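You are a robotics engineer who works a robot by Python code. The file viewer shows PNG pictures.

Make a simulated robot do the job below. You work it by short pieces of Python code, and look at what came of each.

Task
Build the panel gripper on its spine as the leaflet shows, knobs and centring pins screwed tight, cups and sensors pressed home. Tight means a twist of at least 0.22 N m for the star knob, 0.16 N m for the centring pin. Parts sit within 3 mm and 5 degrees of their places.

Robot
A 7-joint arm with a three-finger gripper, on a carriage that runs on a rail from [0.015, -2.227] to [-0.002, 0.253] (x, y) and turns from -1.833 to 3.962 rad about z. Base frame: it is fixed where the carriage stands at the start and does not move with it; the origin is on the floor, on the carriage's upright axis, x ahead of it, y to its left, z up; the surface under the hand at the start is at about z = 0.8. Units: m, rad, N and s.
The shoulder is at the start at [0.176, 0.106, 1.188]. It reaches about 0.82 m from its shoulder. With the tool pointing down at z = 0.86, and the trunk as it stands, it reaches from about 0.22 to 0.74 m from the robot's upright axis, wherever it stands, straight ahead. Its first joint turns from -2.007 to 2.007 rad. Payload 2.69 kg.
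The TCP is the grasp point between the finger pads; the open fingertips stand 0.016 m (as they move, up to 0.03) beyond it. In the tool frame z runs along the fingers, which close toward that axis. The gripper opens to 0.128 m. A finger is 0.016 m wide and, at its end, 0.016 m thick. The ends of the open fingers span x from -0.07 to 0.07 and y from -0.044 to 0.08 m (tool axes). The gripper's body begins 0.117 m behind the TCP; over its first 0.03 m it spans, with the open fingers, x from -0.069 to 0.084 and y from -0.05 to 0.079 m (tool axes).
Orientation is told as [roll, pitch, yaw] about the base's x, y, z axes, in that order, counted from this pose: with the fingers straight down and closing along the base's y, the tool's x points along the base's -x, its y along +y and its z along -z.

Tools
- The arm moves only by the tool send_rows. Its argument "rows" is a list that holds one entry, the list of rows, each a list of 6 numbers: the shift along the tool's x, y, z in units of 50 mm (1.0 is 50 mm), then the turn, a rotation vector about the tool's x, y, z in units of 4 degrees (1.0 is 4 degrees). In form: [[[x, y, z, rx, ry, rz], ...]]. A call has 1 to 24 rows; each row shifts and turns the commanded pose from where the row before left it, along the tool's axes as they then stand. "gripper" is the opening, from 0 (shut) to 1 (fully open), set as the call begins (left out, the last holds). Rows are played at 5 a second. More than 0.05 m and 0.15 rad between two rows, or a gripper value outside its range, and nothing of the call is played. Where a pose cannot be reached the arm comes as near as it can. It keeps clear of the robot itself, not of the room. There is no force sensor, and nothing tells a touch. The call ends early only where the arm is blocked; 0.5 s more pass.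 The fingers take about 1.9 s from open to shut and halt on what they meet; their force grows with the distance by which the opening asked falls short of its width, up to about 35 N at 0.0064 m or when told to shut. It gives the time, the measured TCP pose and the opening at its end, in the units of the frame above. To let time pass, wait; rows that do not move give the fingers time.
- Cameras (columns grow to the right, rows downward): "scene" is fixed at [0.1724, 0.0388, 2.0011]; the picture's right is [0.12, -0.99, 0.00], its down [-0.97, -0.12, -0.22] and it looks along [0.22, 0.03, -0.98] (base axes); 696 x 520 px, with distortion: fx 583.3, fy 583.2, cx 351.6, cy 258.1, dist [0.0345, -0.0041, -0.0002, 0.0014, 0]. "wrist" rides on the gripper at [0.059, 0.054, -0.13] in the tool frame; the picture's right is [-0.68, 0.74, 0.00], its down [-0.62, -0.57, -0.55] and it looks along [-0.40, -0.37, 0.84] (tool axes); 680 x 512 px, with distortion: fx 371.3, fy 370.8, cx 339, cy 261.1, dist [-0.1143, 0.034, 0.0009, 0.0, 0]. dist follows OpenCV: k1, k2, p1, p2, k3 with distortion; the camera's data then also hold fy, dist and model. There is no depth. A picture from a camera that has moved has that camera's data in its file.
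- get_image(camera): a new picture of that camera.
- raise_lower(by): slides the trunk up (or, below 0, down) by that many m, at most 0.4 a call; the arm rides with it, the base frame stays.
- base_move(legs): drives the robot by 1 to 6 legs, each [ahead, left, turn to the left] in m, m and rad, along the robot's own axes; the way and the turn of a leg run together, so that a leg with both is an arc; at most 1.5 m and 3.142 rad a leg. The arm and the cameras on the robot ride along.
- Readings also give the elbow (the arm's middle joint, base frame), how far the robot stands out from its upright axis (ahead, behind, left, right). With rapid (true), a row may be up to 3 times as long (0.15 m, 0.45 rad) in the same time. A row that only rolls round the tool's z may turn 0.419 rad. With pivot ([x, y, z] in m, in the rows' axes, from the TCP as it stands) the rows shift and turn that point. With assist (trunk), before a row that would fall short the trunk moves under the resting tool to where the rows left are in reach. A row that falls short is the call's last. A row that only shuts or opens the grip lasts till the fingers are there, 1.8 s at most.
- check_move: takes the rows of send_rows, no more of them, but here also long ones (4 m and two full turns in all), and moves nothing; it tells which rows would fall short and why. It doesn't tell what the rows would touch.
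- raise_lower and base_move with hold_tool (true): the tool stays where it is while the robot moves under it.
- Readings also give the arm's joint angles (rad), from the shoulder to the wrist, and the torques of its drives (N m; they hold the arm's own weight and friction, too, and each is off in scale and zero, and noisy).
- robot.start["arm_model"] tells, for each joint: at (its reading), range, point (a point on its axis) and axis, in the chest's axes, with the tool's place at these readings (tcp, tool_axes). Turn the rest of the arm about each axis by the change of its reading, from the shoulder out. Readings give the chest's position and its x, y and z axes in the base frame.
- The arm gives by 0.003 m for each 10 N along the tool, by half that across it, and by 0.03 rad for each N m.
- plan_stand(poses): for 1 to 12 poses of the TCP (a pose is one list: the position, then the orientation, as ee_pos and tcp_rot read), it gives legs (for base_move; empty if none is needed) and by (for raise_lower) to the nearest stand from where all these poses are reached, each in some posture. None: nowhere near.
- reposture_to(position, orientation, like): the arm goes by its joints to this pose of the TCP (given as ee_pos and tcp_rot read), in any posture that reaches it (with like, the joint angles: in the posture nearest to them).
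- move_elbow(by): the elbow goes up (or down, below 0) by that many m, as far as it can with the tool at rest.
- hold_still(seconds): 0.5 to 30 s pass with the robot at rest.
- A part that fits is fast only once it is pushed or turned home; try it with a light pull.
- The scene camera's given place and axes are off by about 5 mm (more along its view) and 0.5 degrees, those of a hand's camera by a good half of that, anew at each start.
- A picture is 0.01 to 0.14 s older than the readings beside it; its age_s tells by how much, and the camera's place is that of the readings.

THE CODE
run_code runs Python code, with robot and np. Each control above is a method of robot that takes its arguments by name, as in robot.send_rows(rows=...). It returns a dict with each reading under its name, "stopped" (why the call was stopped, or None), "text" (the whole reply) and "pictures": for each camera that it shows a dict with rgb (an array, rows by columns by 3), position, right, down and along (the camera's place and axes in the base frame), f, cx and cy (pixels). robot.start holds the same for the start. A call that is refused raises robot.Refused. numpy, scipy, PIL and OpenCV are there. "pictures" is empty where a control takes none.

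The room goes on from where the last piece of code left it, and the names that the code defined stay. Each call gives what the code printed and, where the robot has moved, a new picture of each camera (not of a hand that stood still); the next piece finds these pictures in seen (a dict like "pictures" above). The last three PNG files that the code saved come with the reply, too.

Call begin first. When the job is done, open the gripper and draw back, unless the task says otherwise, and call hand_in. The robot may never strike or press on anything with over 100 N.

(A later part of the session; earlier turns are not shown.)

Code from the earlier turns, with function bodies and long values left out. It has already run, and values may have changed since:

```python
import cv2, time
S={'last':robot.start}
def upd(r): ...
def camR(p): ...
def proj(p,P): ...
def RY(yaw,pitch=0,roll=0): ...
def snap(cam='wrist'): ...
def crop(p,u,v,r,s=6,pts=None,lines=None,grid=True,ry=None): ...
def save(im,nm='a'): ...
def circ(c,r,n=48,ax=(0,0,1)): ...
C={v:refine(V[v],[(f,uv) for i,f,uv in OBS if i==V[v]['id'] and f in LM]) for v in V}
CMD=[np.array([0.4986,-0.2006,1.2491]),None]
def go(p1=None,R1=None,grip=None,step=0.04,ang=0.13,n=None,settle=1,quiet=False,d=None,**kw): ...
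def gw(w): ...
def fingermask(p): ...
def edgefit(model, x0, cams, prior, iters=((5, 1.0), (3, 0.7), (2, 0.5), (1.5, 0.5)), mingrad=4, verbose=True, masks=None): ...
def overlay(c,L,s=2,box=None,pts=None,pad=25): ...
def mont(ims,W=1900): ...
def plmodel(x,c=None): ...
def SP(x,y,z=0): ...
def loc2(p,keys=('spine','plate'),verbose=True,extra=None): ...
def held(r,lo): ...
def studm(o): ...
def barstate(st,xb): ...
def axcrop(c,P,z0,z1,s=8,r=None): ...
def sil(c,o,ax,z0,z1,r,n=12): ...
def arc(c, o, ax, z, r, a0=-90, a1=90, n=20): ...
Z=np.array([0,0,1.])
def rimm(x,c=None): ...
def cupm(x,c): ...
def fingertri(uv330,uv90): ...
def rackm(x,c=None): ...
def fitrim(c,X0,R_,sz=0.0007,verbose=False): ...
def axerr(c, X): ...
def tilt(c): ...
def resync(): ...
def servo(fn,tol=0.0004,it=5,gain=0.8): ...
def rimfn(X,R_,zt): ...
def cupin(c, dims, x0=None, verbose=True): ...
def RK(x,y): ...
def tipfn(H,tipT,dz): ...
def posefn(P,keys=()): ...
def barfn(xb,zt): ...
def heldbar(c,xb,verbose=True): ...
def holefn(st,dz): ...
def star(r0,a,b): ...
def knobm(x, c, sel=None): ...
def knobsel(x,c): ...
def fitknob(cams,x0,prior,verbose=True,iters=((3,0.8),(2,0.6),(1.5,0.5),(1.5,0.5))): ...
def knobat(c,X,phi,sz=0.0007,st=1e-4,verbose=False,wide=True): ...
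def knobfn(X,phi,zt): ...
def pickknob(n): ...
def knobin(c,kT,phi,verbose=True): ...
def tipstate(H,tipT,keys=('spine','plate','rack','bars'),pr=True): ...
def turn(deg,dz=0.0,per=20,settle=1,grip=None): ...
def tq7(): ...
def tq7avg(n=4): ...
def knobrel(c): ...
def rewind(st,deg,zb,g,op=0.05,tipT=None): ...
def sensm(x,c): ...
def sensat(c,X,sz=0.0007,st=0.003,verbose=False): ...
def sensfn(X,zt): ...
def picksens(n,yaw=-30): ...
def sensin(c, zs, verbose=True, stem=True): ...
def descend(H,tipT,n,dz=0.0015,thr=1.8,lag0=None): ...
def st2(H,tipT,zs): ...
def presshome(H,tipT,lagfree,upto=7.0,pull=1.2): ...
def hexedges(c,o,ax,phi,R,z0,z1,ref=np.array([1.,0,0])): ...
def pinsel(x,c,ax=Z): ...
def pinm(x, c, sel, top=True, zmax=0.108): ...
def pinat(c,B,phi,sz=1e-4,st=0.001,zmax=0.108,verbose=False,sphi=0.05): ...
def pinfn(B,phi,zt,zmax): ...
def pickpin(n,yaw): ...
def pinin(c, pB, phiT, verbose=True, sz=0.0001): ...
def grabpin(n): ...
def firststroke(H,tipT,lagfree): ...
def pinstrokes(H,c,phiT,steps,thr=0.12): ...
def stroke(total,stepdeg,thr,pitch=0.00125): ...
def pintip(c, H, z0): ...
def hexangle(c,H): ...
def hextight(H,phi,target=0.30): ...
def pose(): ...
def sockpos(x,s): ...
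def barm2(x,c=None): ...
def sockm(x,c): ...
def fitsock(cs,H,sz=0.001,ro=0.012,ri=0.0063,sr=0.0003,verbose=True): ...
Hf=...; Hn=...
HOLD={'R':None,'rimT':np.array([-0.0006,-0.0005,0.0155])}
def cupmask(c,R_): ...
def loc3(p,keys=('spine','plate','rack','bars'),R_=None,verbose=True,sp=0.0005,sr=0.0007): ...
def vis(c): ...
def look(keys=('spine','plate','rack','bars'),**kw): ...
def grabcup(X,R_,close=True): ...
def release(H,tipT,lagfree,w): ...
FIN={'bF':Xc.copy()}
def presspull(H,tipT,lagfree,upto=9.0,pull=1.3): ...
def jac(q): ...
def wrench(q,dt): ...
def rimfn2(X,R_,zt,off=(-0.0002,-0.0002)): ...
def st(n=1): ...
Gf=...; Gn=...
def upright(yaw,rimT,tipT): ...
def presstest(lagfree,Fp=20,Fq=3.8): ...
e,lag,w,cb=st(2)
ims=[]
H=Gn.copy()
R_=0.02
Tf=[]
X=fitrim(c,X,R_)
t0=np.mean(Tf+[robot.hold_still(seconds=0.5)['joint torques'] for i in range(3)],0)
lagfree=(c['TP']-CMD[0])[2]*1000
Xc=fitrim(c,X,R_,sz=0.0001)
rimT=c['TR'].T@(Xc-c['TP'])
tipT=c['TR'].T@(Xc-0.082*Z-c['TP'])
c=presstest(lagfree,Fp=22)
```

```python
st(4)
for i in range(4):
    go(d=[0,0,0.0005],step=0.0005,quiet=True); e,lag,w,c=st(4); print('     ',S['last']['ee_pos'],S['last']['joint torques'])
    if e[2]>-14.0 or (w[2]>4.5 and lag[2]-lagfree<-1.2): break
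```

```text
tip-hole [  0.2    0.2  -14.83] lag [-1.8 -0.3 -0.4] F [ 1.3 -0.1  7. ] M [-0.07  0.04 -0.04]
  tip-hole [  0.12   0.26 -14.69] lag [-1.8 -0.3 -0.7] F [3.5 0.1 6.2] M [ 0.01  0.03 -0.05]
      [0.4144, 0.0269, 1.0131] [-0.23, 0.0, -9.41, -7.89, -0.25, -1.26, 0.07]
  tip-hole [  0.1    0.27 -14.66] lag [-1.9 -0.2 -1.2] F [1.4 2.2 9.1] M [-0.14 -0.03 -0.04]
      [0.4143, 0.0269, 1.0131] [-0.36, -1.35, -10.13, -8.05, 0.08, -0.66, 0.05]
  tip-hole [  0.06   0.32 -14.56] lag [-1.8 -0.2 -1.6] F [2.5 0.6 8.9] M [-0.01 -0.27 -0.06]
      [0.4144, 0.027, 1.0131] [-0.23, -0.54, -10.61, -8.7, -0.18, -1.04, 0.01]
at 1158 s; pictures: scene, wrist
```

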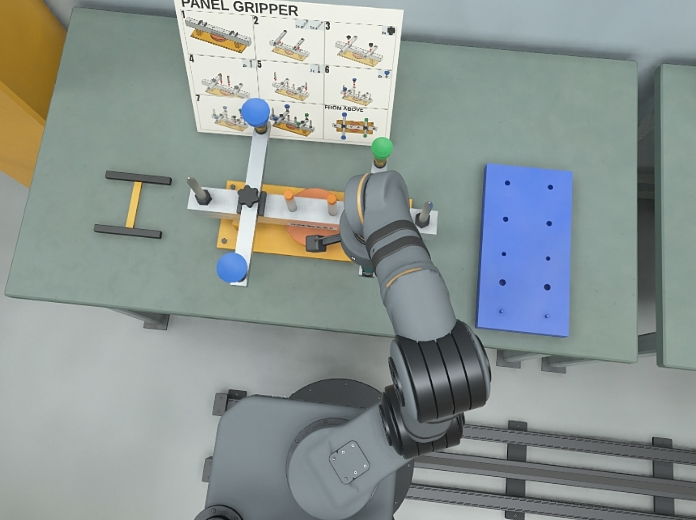

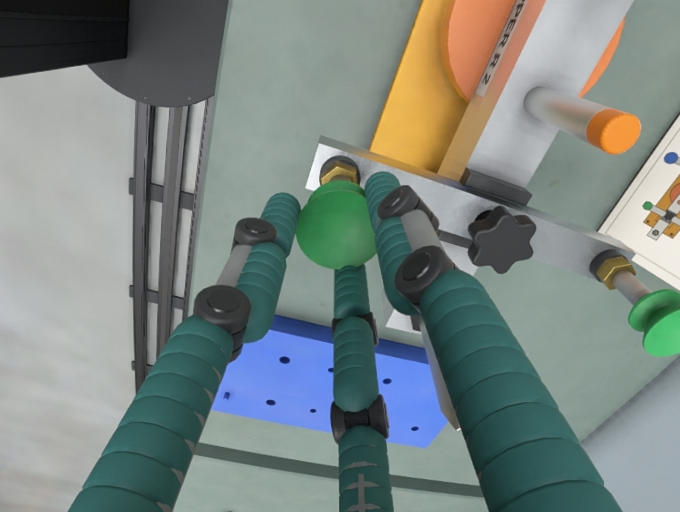

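```python
c=release(H,tipT,0.5,0.054); HOLD['R']=None
Xc=fitrim(c,H+[0,0,0.066],0.020,verbose=True); print('rim-socket',(Xc-H)*1000); FIN['gN']=Xc.copy()
go(d=[0,0,0.03],step=0.006); go(CMD[0]+[0,0,0.06],RY(-30),step=0.015)
r=upd(robot.raise_lower(by=0.10)); resync()
go([0.42,0.10,1.12],RY(-30),grip=1.0); C['F1']=look()
go([0.40,0.25,1.10],RY(20)); C['F2']=look()
go([0.50,0.40,1.12],RY(-40)); C['F3']=look()
go([0.60,0.25,1.11],RY(-100)); C['F4']=look()
go([0.60,0.08,1.11],RY(-140)); C['F5']=look()
go([0.52,-0.08,1.12],RY(-200)); C['F6']=look()
save(mont([C[k]['rgb'] for k in('F1','F2','F3','F4')],1400),'a'); save(mont([C[k]['rgb'] for k in('F5','F6')],1400),'b')
```

```text
tip-hole [  0.1   0.3 -14.6] TP-CMD [-1.8 -0.2 -1.6] yaw -29.9 tq [-10.61, -8.7, -0.18, -1.04, 0.01] w 0.0376
   tip-hole [  0.1   0.3 -14.6] TP-CMD [-2.  -0.1  8. ] yaw -29.9 tq [-2.58, -3.09, 0.27, -0.76, -0.04] w 0.0376
   tip-hole [  0.1   0.3 -14.6] TP-CMD [-1.9 -0.2  1.2] yaw -29.9 tq [-6.78, -5.94, -0.02, -1.01, 0.02] w 0.0376
t 1163.6 pos [0.415  0.0265 1.0128] rpy [  0.2   0.1 -29.9] grip 0.0544 err mm [-0.4 -0.2  0.3] mrad [4. 0. 2.] q [0.885, -1.257, 0.077, 2.046, -0.326, 1.197, 0.562]
loc3 711 dev [-1.3 -0.4  1.7 -1.2 -0.1 -0. ] TP [0.4142 0.0265 1.0127]
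fit [0.4143 0.0269 0.998  0.02  ] sd [0.0001 0.0002 0.0003 0.    ] n 57 med px 0.10941109595912099
rim-socket [-0.0814  0.6009 67.8023]
t 1165.0 pos [0.4144 0.0255 1.0415] rpy [  0.2   0.1 -29.9] grip 0.0544 err mm [-1.  -1.2 -1. ] mrad [4. 0. 2.] q [0.864, -1.23, 0.03, 1.97, -0.377, 1.346, 0.506]
t 1166.5 pos [0.4136 0.025  1.1024] rpy [  0.2   0.1 -29.9] grip 0.0544 err mm [-1.8 -1.7 -0.1] mrad [4. 0. 2.] q [0.888, -1.257, 0.01, 1.733, -0.504, 1.674, 0.384]
t 1169.9 pos [0.4225 0.101  1.1202] rpy [ -0.2  -0.2 -29.9] grip 0.128 err mm [2.5 1.  0.2] mrad [-4. -1.  2.] q [0.785, -1.368, 0.148, 1.916, -0.358, 1.267, 0.754]
loc3 713 dev [-1.7 -1.6 -0.6 -0.5 -0.6 -0.8] TP [0.4218 0.1    1.1192]
t 1171.9 pos [0.3996 0.2495 1.0976] rpy [-0.2 -0.2 20.2] grip 0.128 err mm [-0.4 -0.5 -2.4] mrad [-2. -4.  3.] q [0.478, -1.422, 0.309, 1.78, -0.347, 1.239, 0.251]
loc3 714 dev [-0.7 -0.2  0.1 -0.9  0.3 -1.1] TP [0.3994 0.2498 1.0978]
t 1174.3 pos [0.5014 0.3979 1.1186] rpy [ -0.1  -0.3 -39.9] grip 0.128 err mm [ 1.4 -2.1 -1.4] mrad [-5. -4.  1.] q [-0.028, -0.86, 0.703, 1.005, -0.534, 1.724, 1.058]
loc3 715 dev [-0.7 -3.1  1.1 -1.4 -0.3 -0.2] TP [0.4994 0.3977 1.1182]
t 1176.7 pos [0.6003 0.2514 1.1085] rpy [  -0.1    0.  -100. ] grip 0.128 err mm [ 0.3  1.4 -1.5] mrad [ 0.  1. -1.] q [0.213, -0.761, 0.73, 0.997, -0.517, 1.698, 1.777]
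loc3 716 dev [ 0.2 -2.  -0.2 -0.9 -0.2 -0.5] TP [0.5999 0.2505 1.1081]
t 1178.5 pos [0.5988 0.079  1.1101] rpy [   0.3    0.  -140. ] grip 0.128 err mm [-1.2 -1.   0.1] mrad [-4. -3. -1.] q [0.534, -0.806, 0.571, 1.286, -0.45, 1.525, 2.272]
loc3 717 dev [-0.6 -1.2 -0.5  0.2  0.4 -0.5] TP [0.5992 0.0787 1.1095]
t 1181.0 pos [ 0.5203 -0.0789  1.1205] rpy [  0.3   0.3 159.9] grip 0.128 err mm [0.3 1.1 0.5] mrad [-7. -4. -2.] q [0.621, -0.518, 0.257, 1.761, -0.374, 1.316, 3.023]
loc3 718 dev [ 0.2 -4.1  0.1 -0.8 -0.1 -0. ] TP [ 0.5198 -0.0789  1.121 ]
at 1181 s; pictures: scene, wrist, a.png, b.png
```

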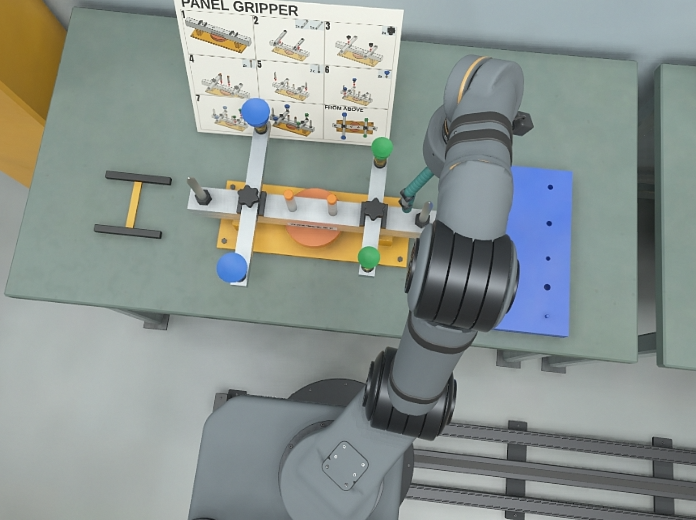

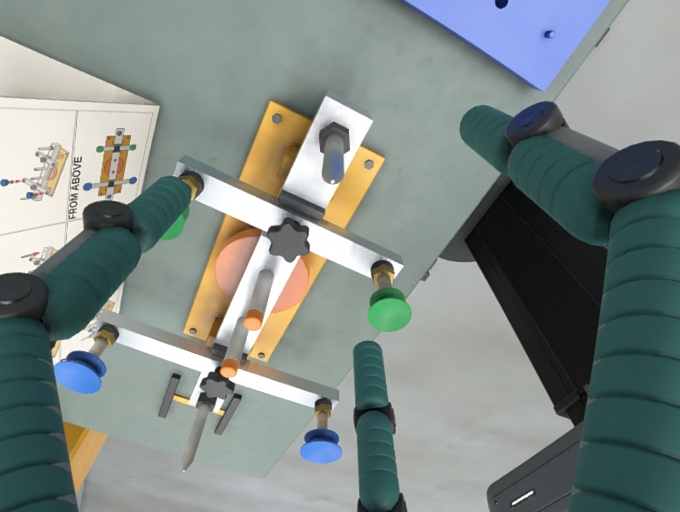

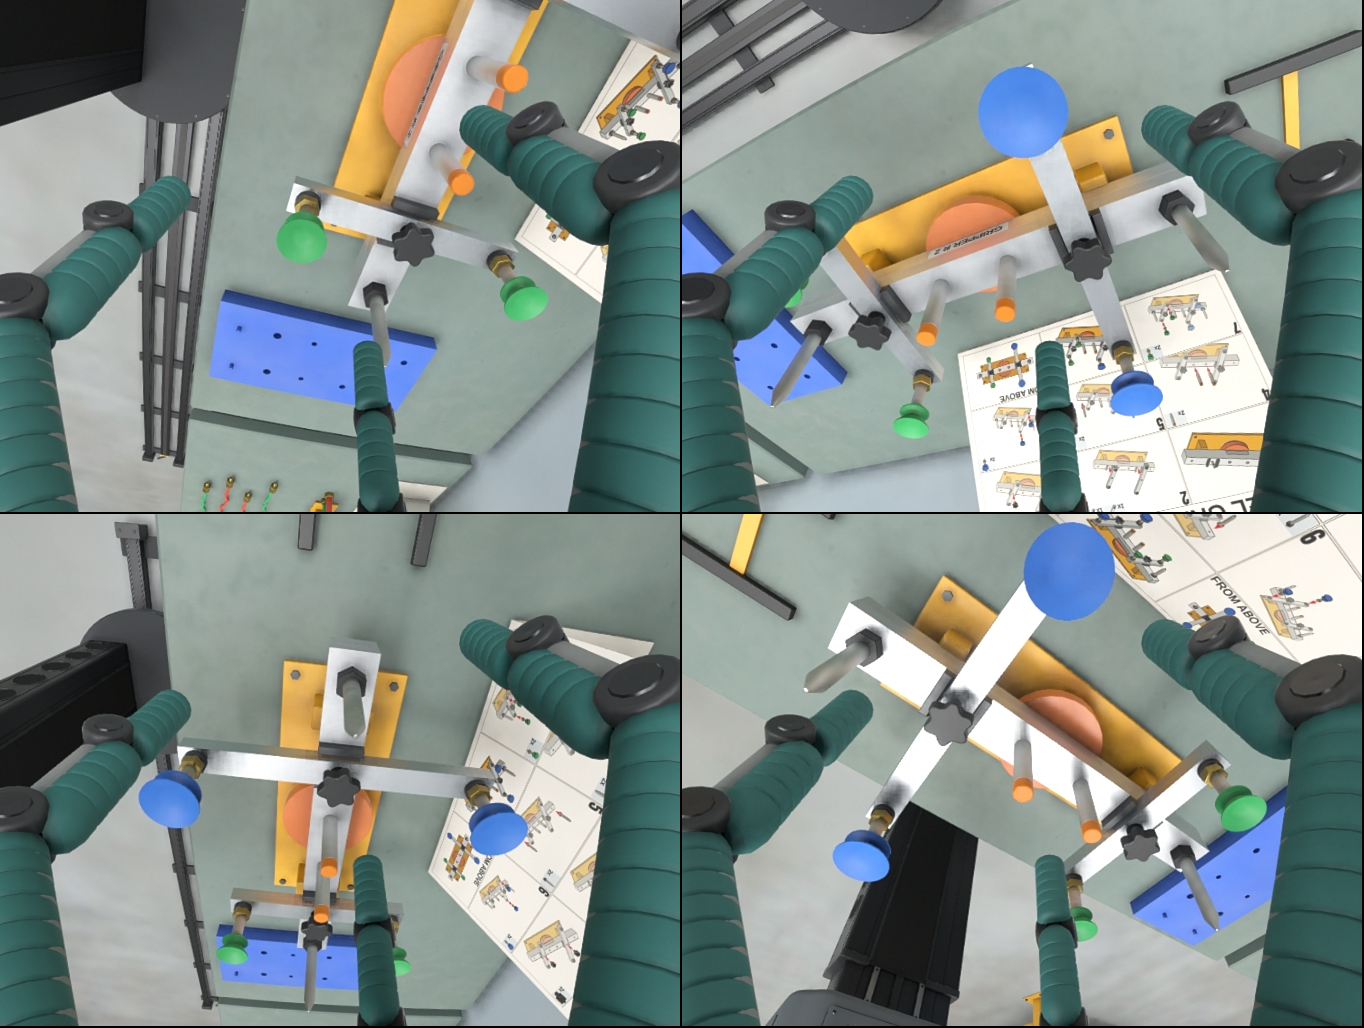

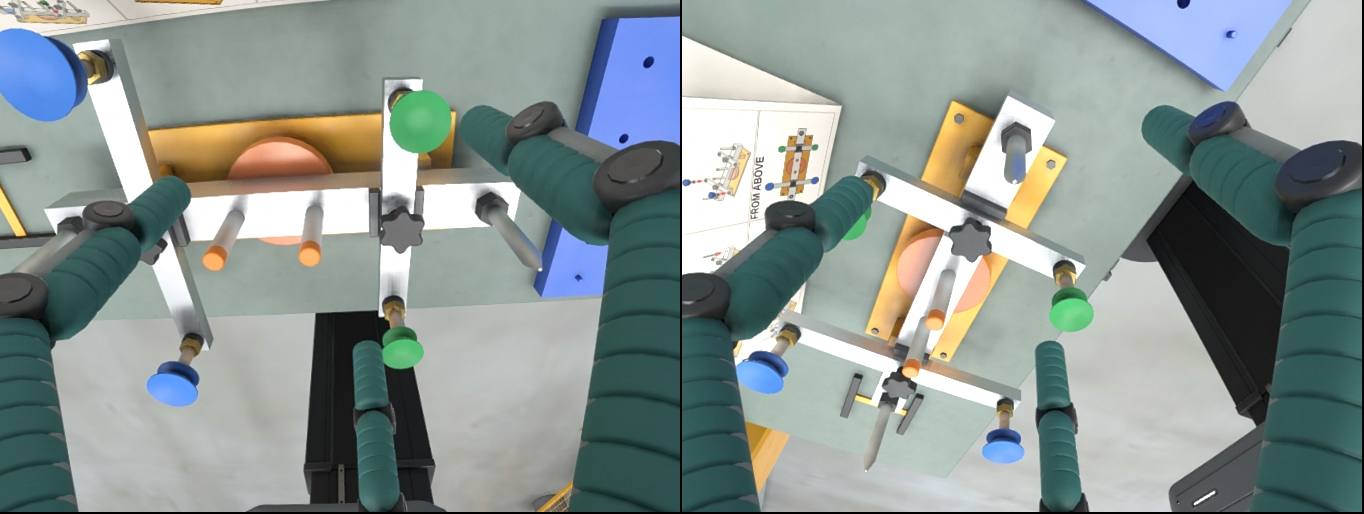

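```python
cs=[C['F%d'%i] for i in range(1,7)]
def inview(c,X,m=25):
    Pc=(X-c['position'])@camR(c)
    if Pc[2]<0.05 or abs(Pc[0])>Pc[2] or abs(Pc[1])>0.8*Pc[2]: return False
    u,v=proj(c,X).ravel()[:2]
    return m<u<680-m and m<v<512-m and not fingermask(c)[int(v),int(u)]
ims=[]
for nm,H,R_ in(('bF',Hf,.027),('bN',Hn,.027),('gF',Gf,.02),('gN',Gn,.02)):
    cc=[c for c in cs if inview(c,H+[0,0,.066])]
    x=edgefit(rimm,np.r_[H+[0,0,.066],R_],cc,[.003,.003,.003,1e-5],iters=((3,0.7),(2,0.5),(1.5,0.5)),verbose=False)
    print(nm,len(cc),'rim',x[:3],'rim-socket mm',((x[:3]-H)*1000).round(1))
    for c in cc[:4]: ims.append(overlay(c,[circ(x[:3],R_,40),circ(H,0.0124,30)],s=3,pad=10))
save(mont(ims,1500),'a')
ims=[]
for X in([0.5186,0.1857,0.986],[0.519,0.1057,0.986]):
    X=np.array(X); cc=[c for c in cs if inview(c,X) and inview(c,X-[0,0,.06])]
    x=edgefit(sensm,np.r_[X,0,0,0.00885,0.083],cc,[.002,.002,.003,.01,.01,1e-6,1e-6],iters=((3,0.7),(2,0.5),(1.5,0.5)),verbose=False); print('sensor',len(cc),x[:5],'above spine',(x[2]-0.9028)*1000)
    for c in cc[:3]: ims.append(overlay(c,sensm(x,c),s=3,pad=10))
for X in([0.518,0.2657,0.953],[0.520,0.0257,0.953],[0.517,0.361,1.017],[0.5205,-0.069,1.017]):
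    X=np.array(X); cc=[c for c in cs if inview(c,X,10)]
    for c in cc[:4]:
        u,v=proj(c,X).ravel()[:2]; ims.append(crop(c,u,v,35,3,pts=[[u,v]],grid=False))
save(mont(ims,1500),'b')
```

```text
bF 5 rim [0.6683 0.2668 0.9974] rim-socket mm [-0.1  0.1 66. ]
bN 5 rim [0.3686 0.2637 0.9971] rim-socket mm [ 0.3  0.1 66.7]
gF 4 rim [0.6244 0.0248 0.9974] rim-socket mm [ 0.  -0.4 66.3]
gN 5 rim [0.4144 0.0266 0.9972] rim-socket mm [ 0.   0.3 67.1]
sensor 6 [ 0.5184  0.1857  0.9858 -0.0019  0.0012] above spine 82.95313843724428
sensor 6 [ 0.519   0.1058  0.9858 -0.0016  0.0015] above spine 83.01021829167121
at 1181 s; pictures: a.png, b.png
```

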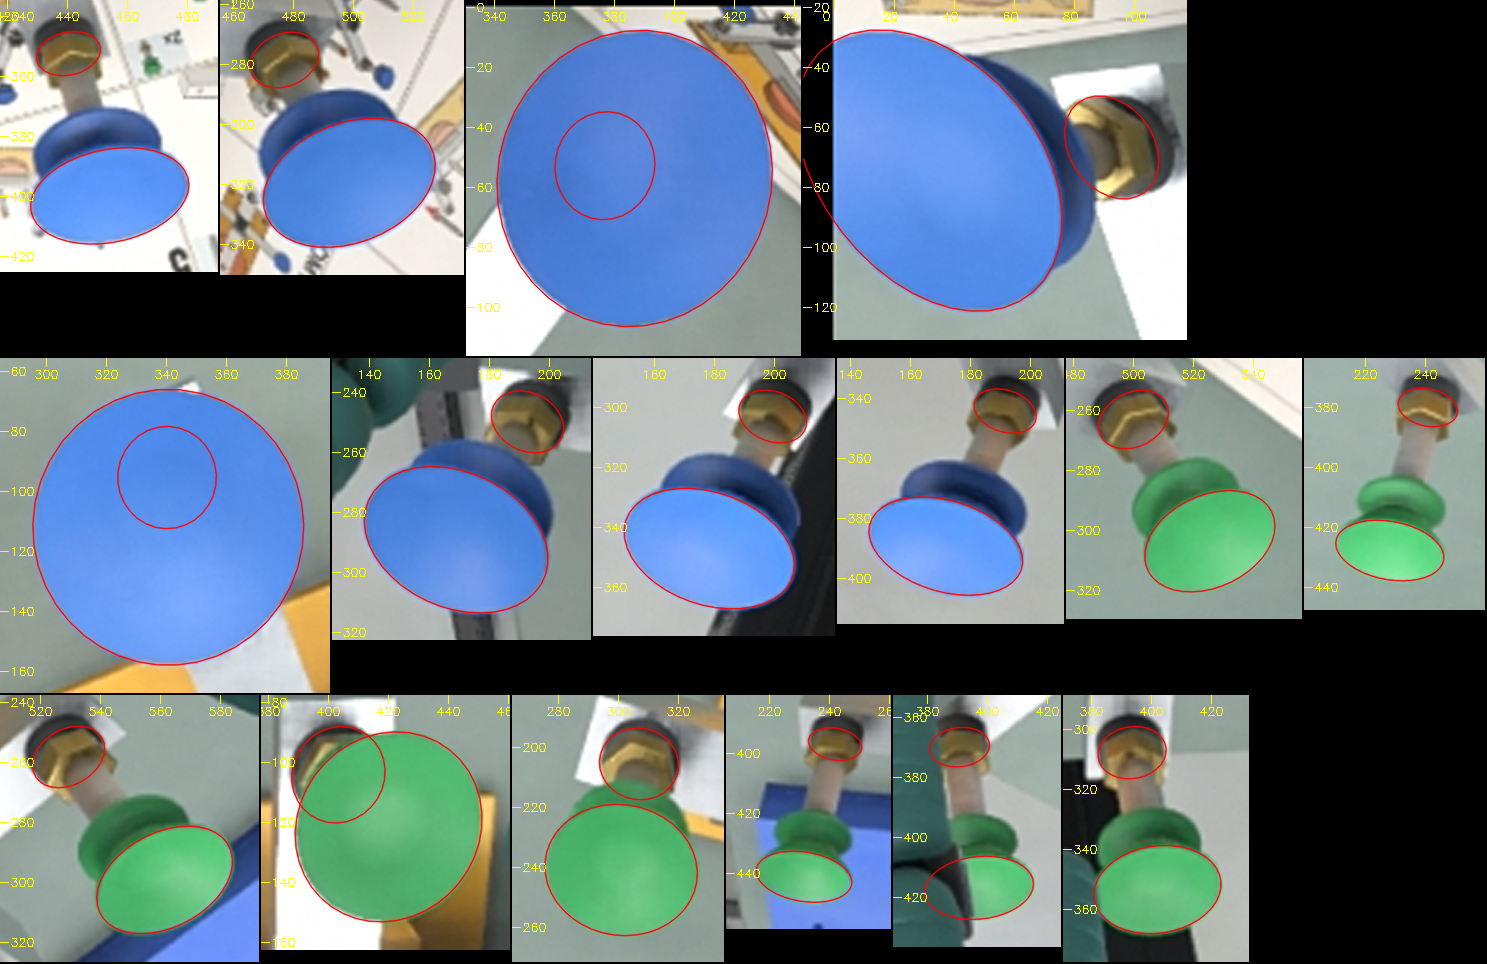

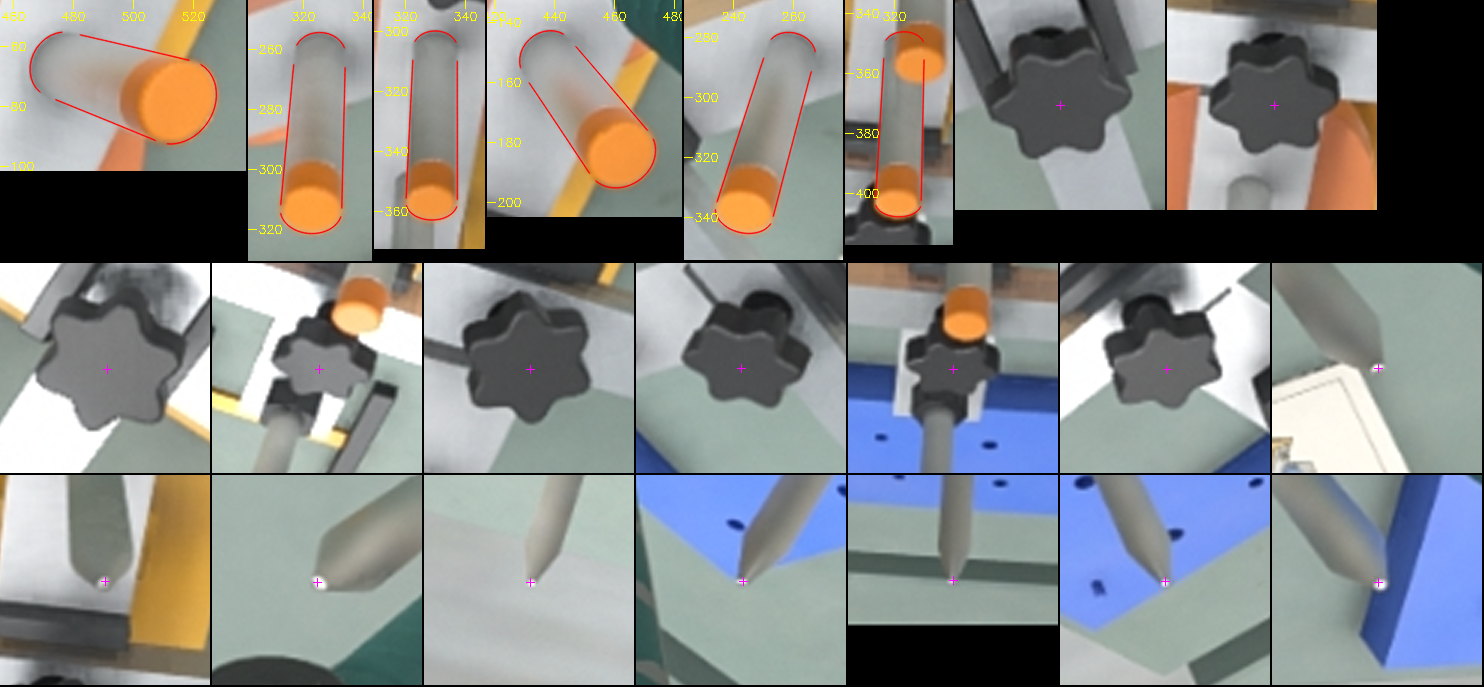

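```python
go([0.48,-0.22,1.17],RY(-100))
go([0.42,-0.33,1.20],RY(-30))
p=snap('scene'); s0=robot.start['pictures']['scene']['rgb']
save(mont([cv2.resize(np.ascontiguousarray(s0),None,fx=1.3,fy=1.3),cv2.resize(np.ascontiguousarray(p['rgb']),None,fx=1.3,fy=1.3)],1900),'a')
print(S['last']['ee_pos'],S['last']['grip_width'])
```

```text
t 1184.3 pos [ 0.48   -0.2195  1.1715] rpy [   0.3   -0.2 -100. ] grip 0.128 err mm [-0.   0.5  1.5] mrad [-4. -4.  0.] q [0.948, -0.545, 0.305, 1.471, -0.485, 1.623, 0.857]
t 1186.7 pos [ 0.4185 -0.3289  1.2004] rpy [  0.2  -0.2 -29.9] grip 0.128 err mm [-1.5  1.1  0.4] mrad [ 2. -5.  3.] q [1.155, -0.483, 0.391, 1.213, -0.586, 1.861, -0.742]
[0.4185, -0.3289, 1.2004] 0.128
at 1187 s; pictures: scene, wrist, a.png
```

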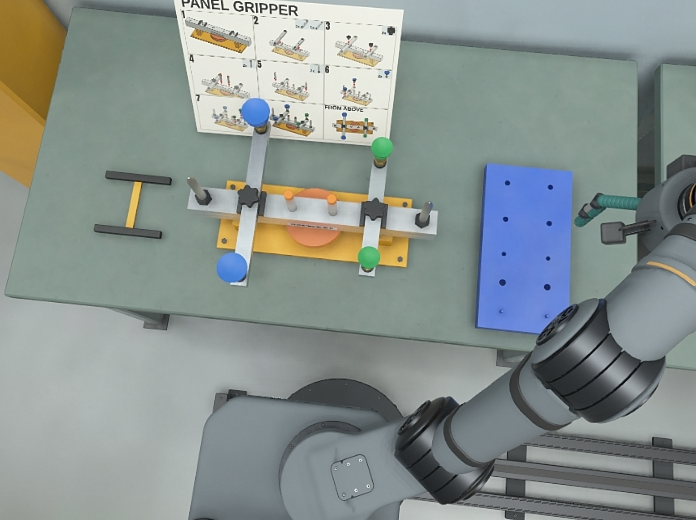

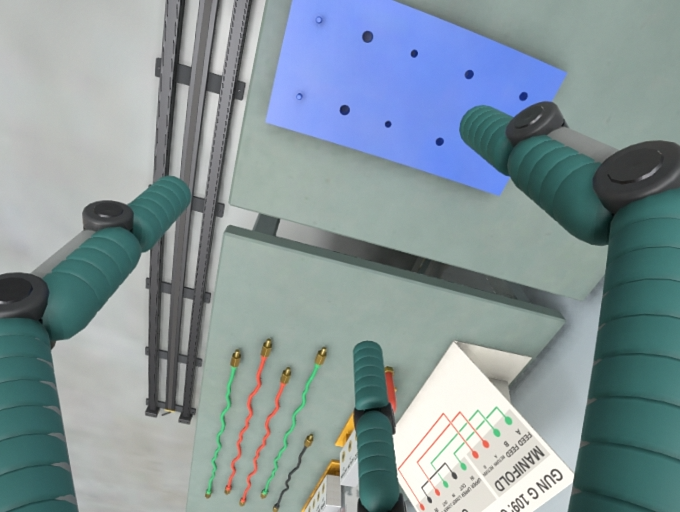

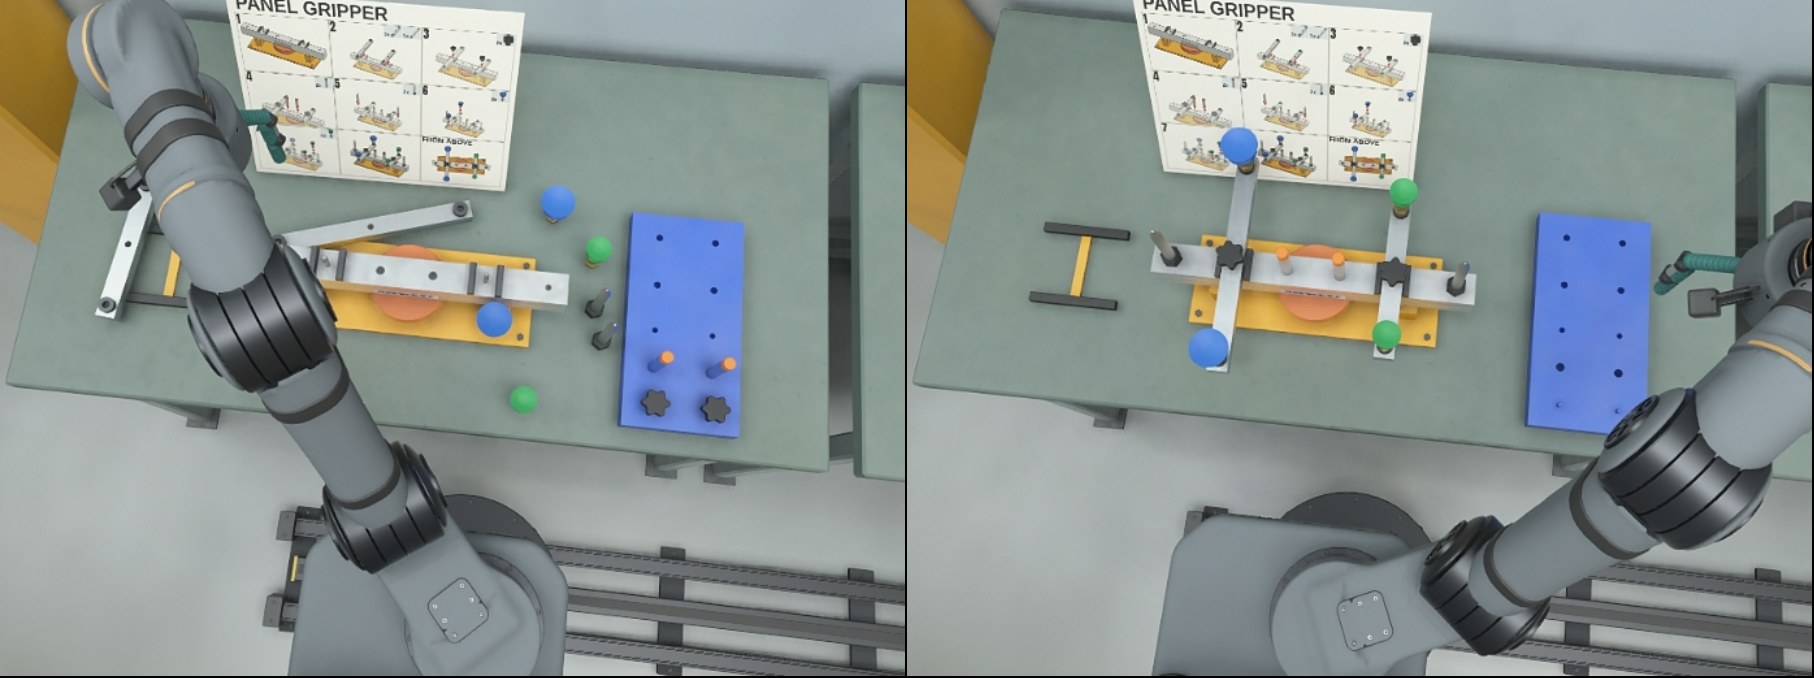

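Request:
hand_in()

```text
Handed in.
```

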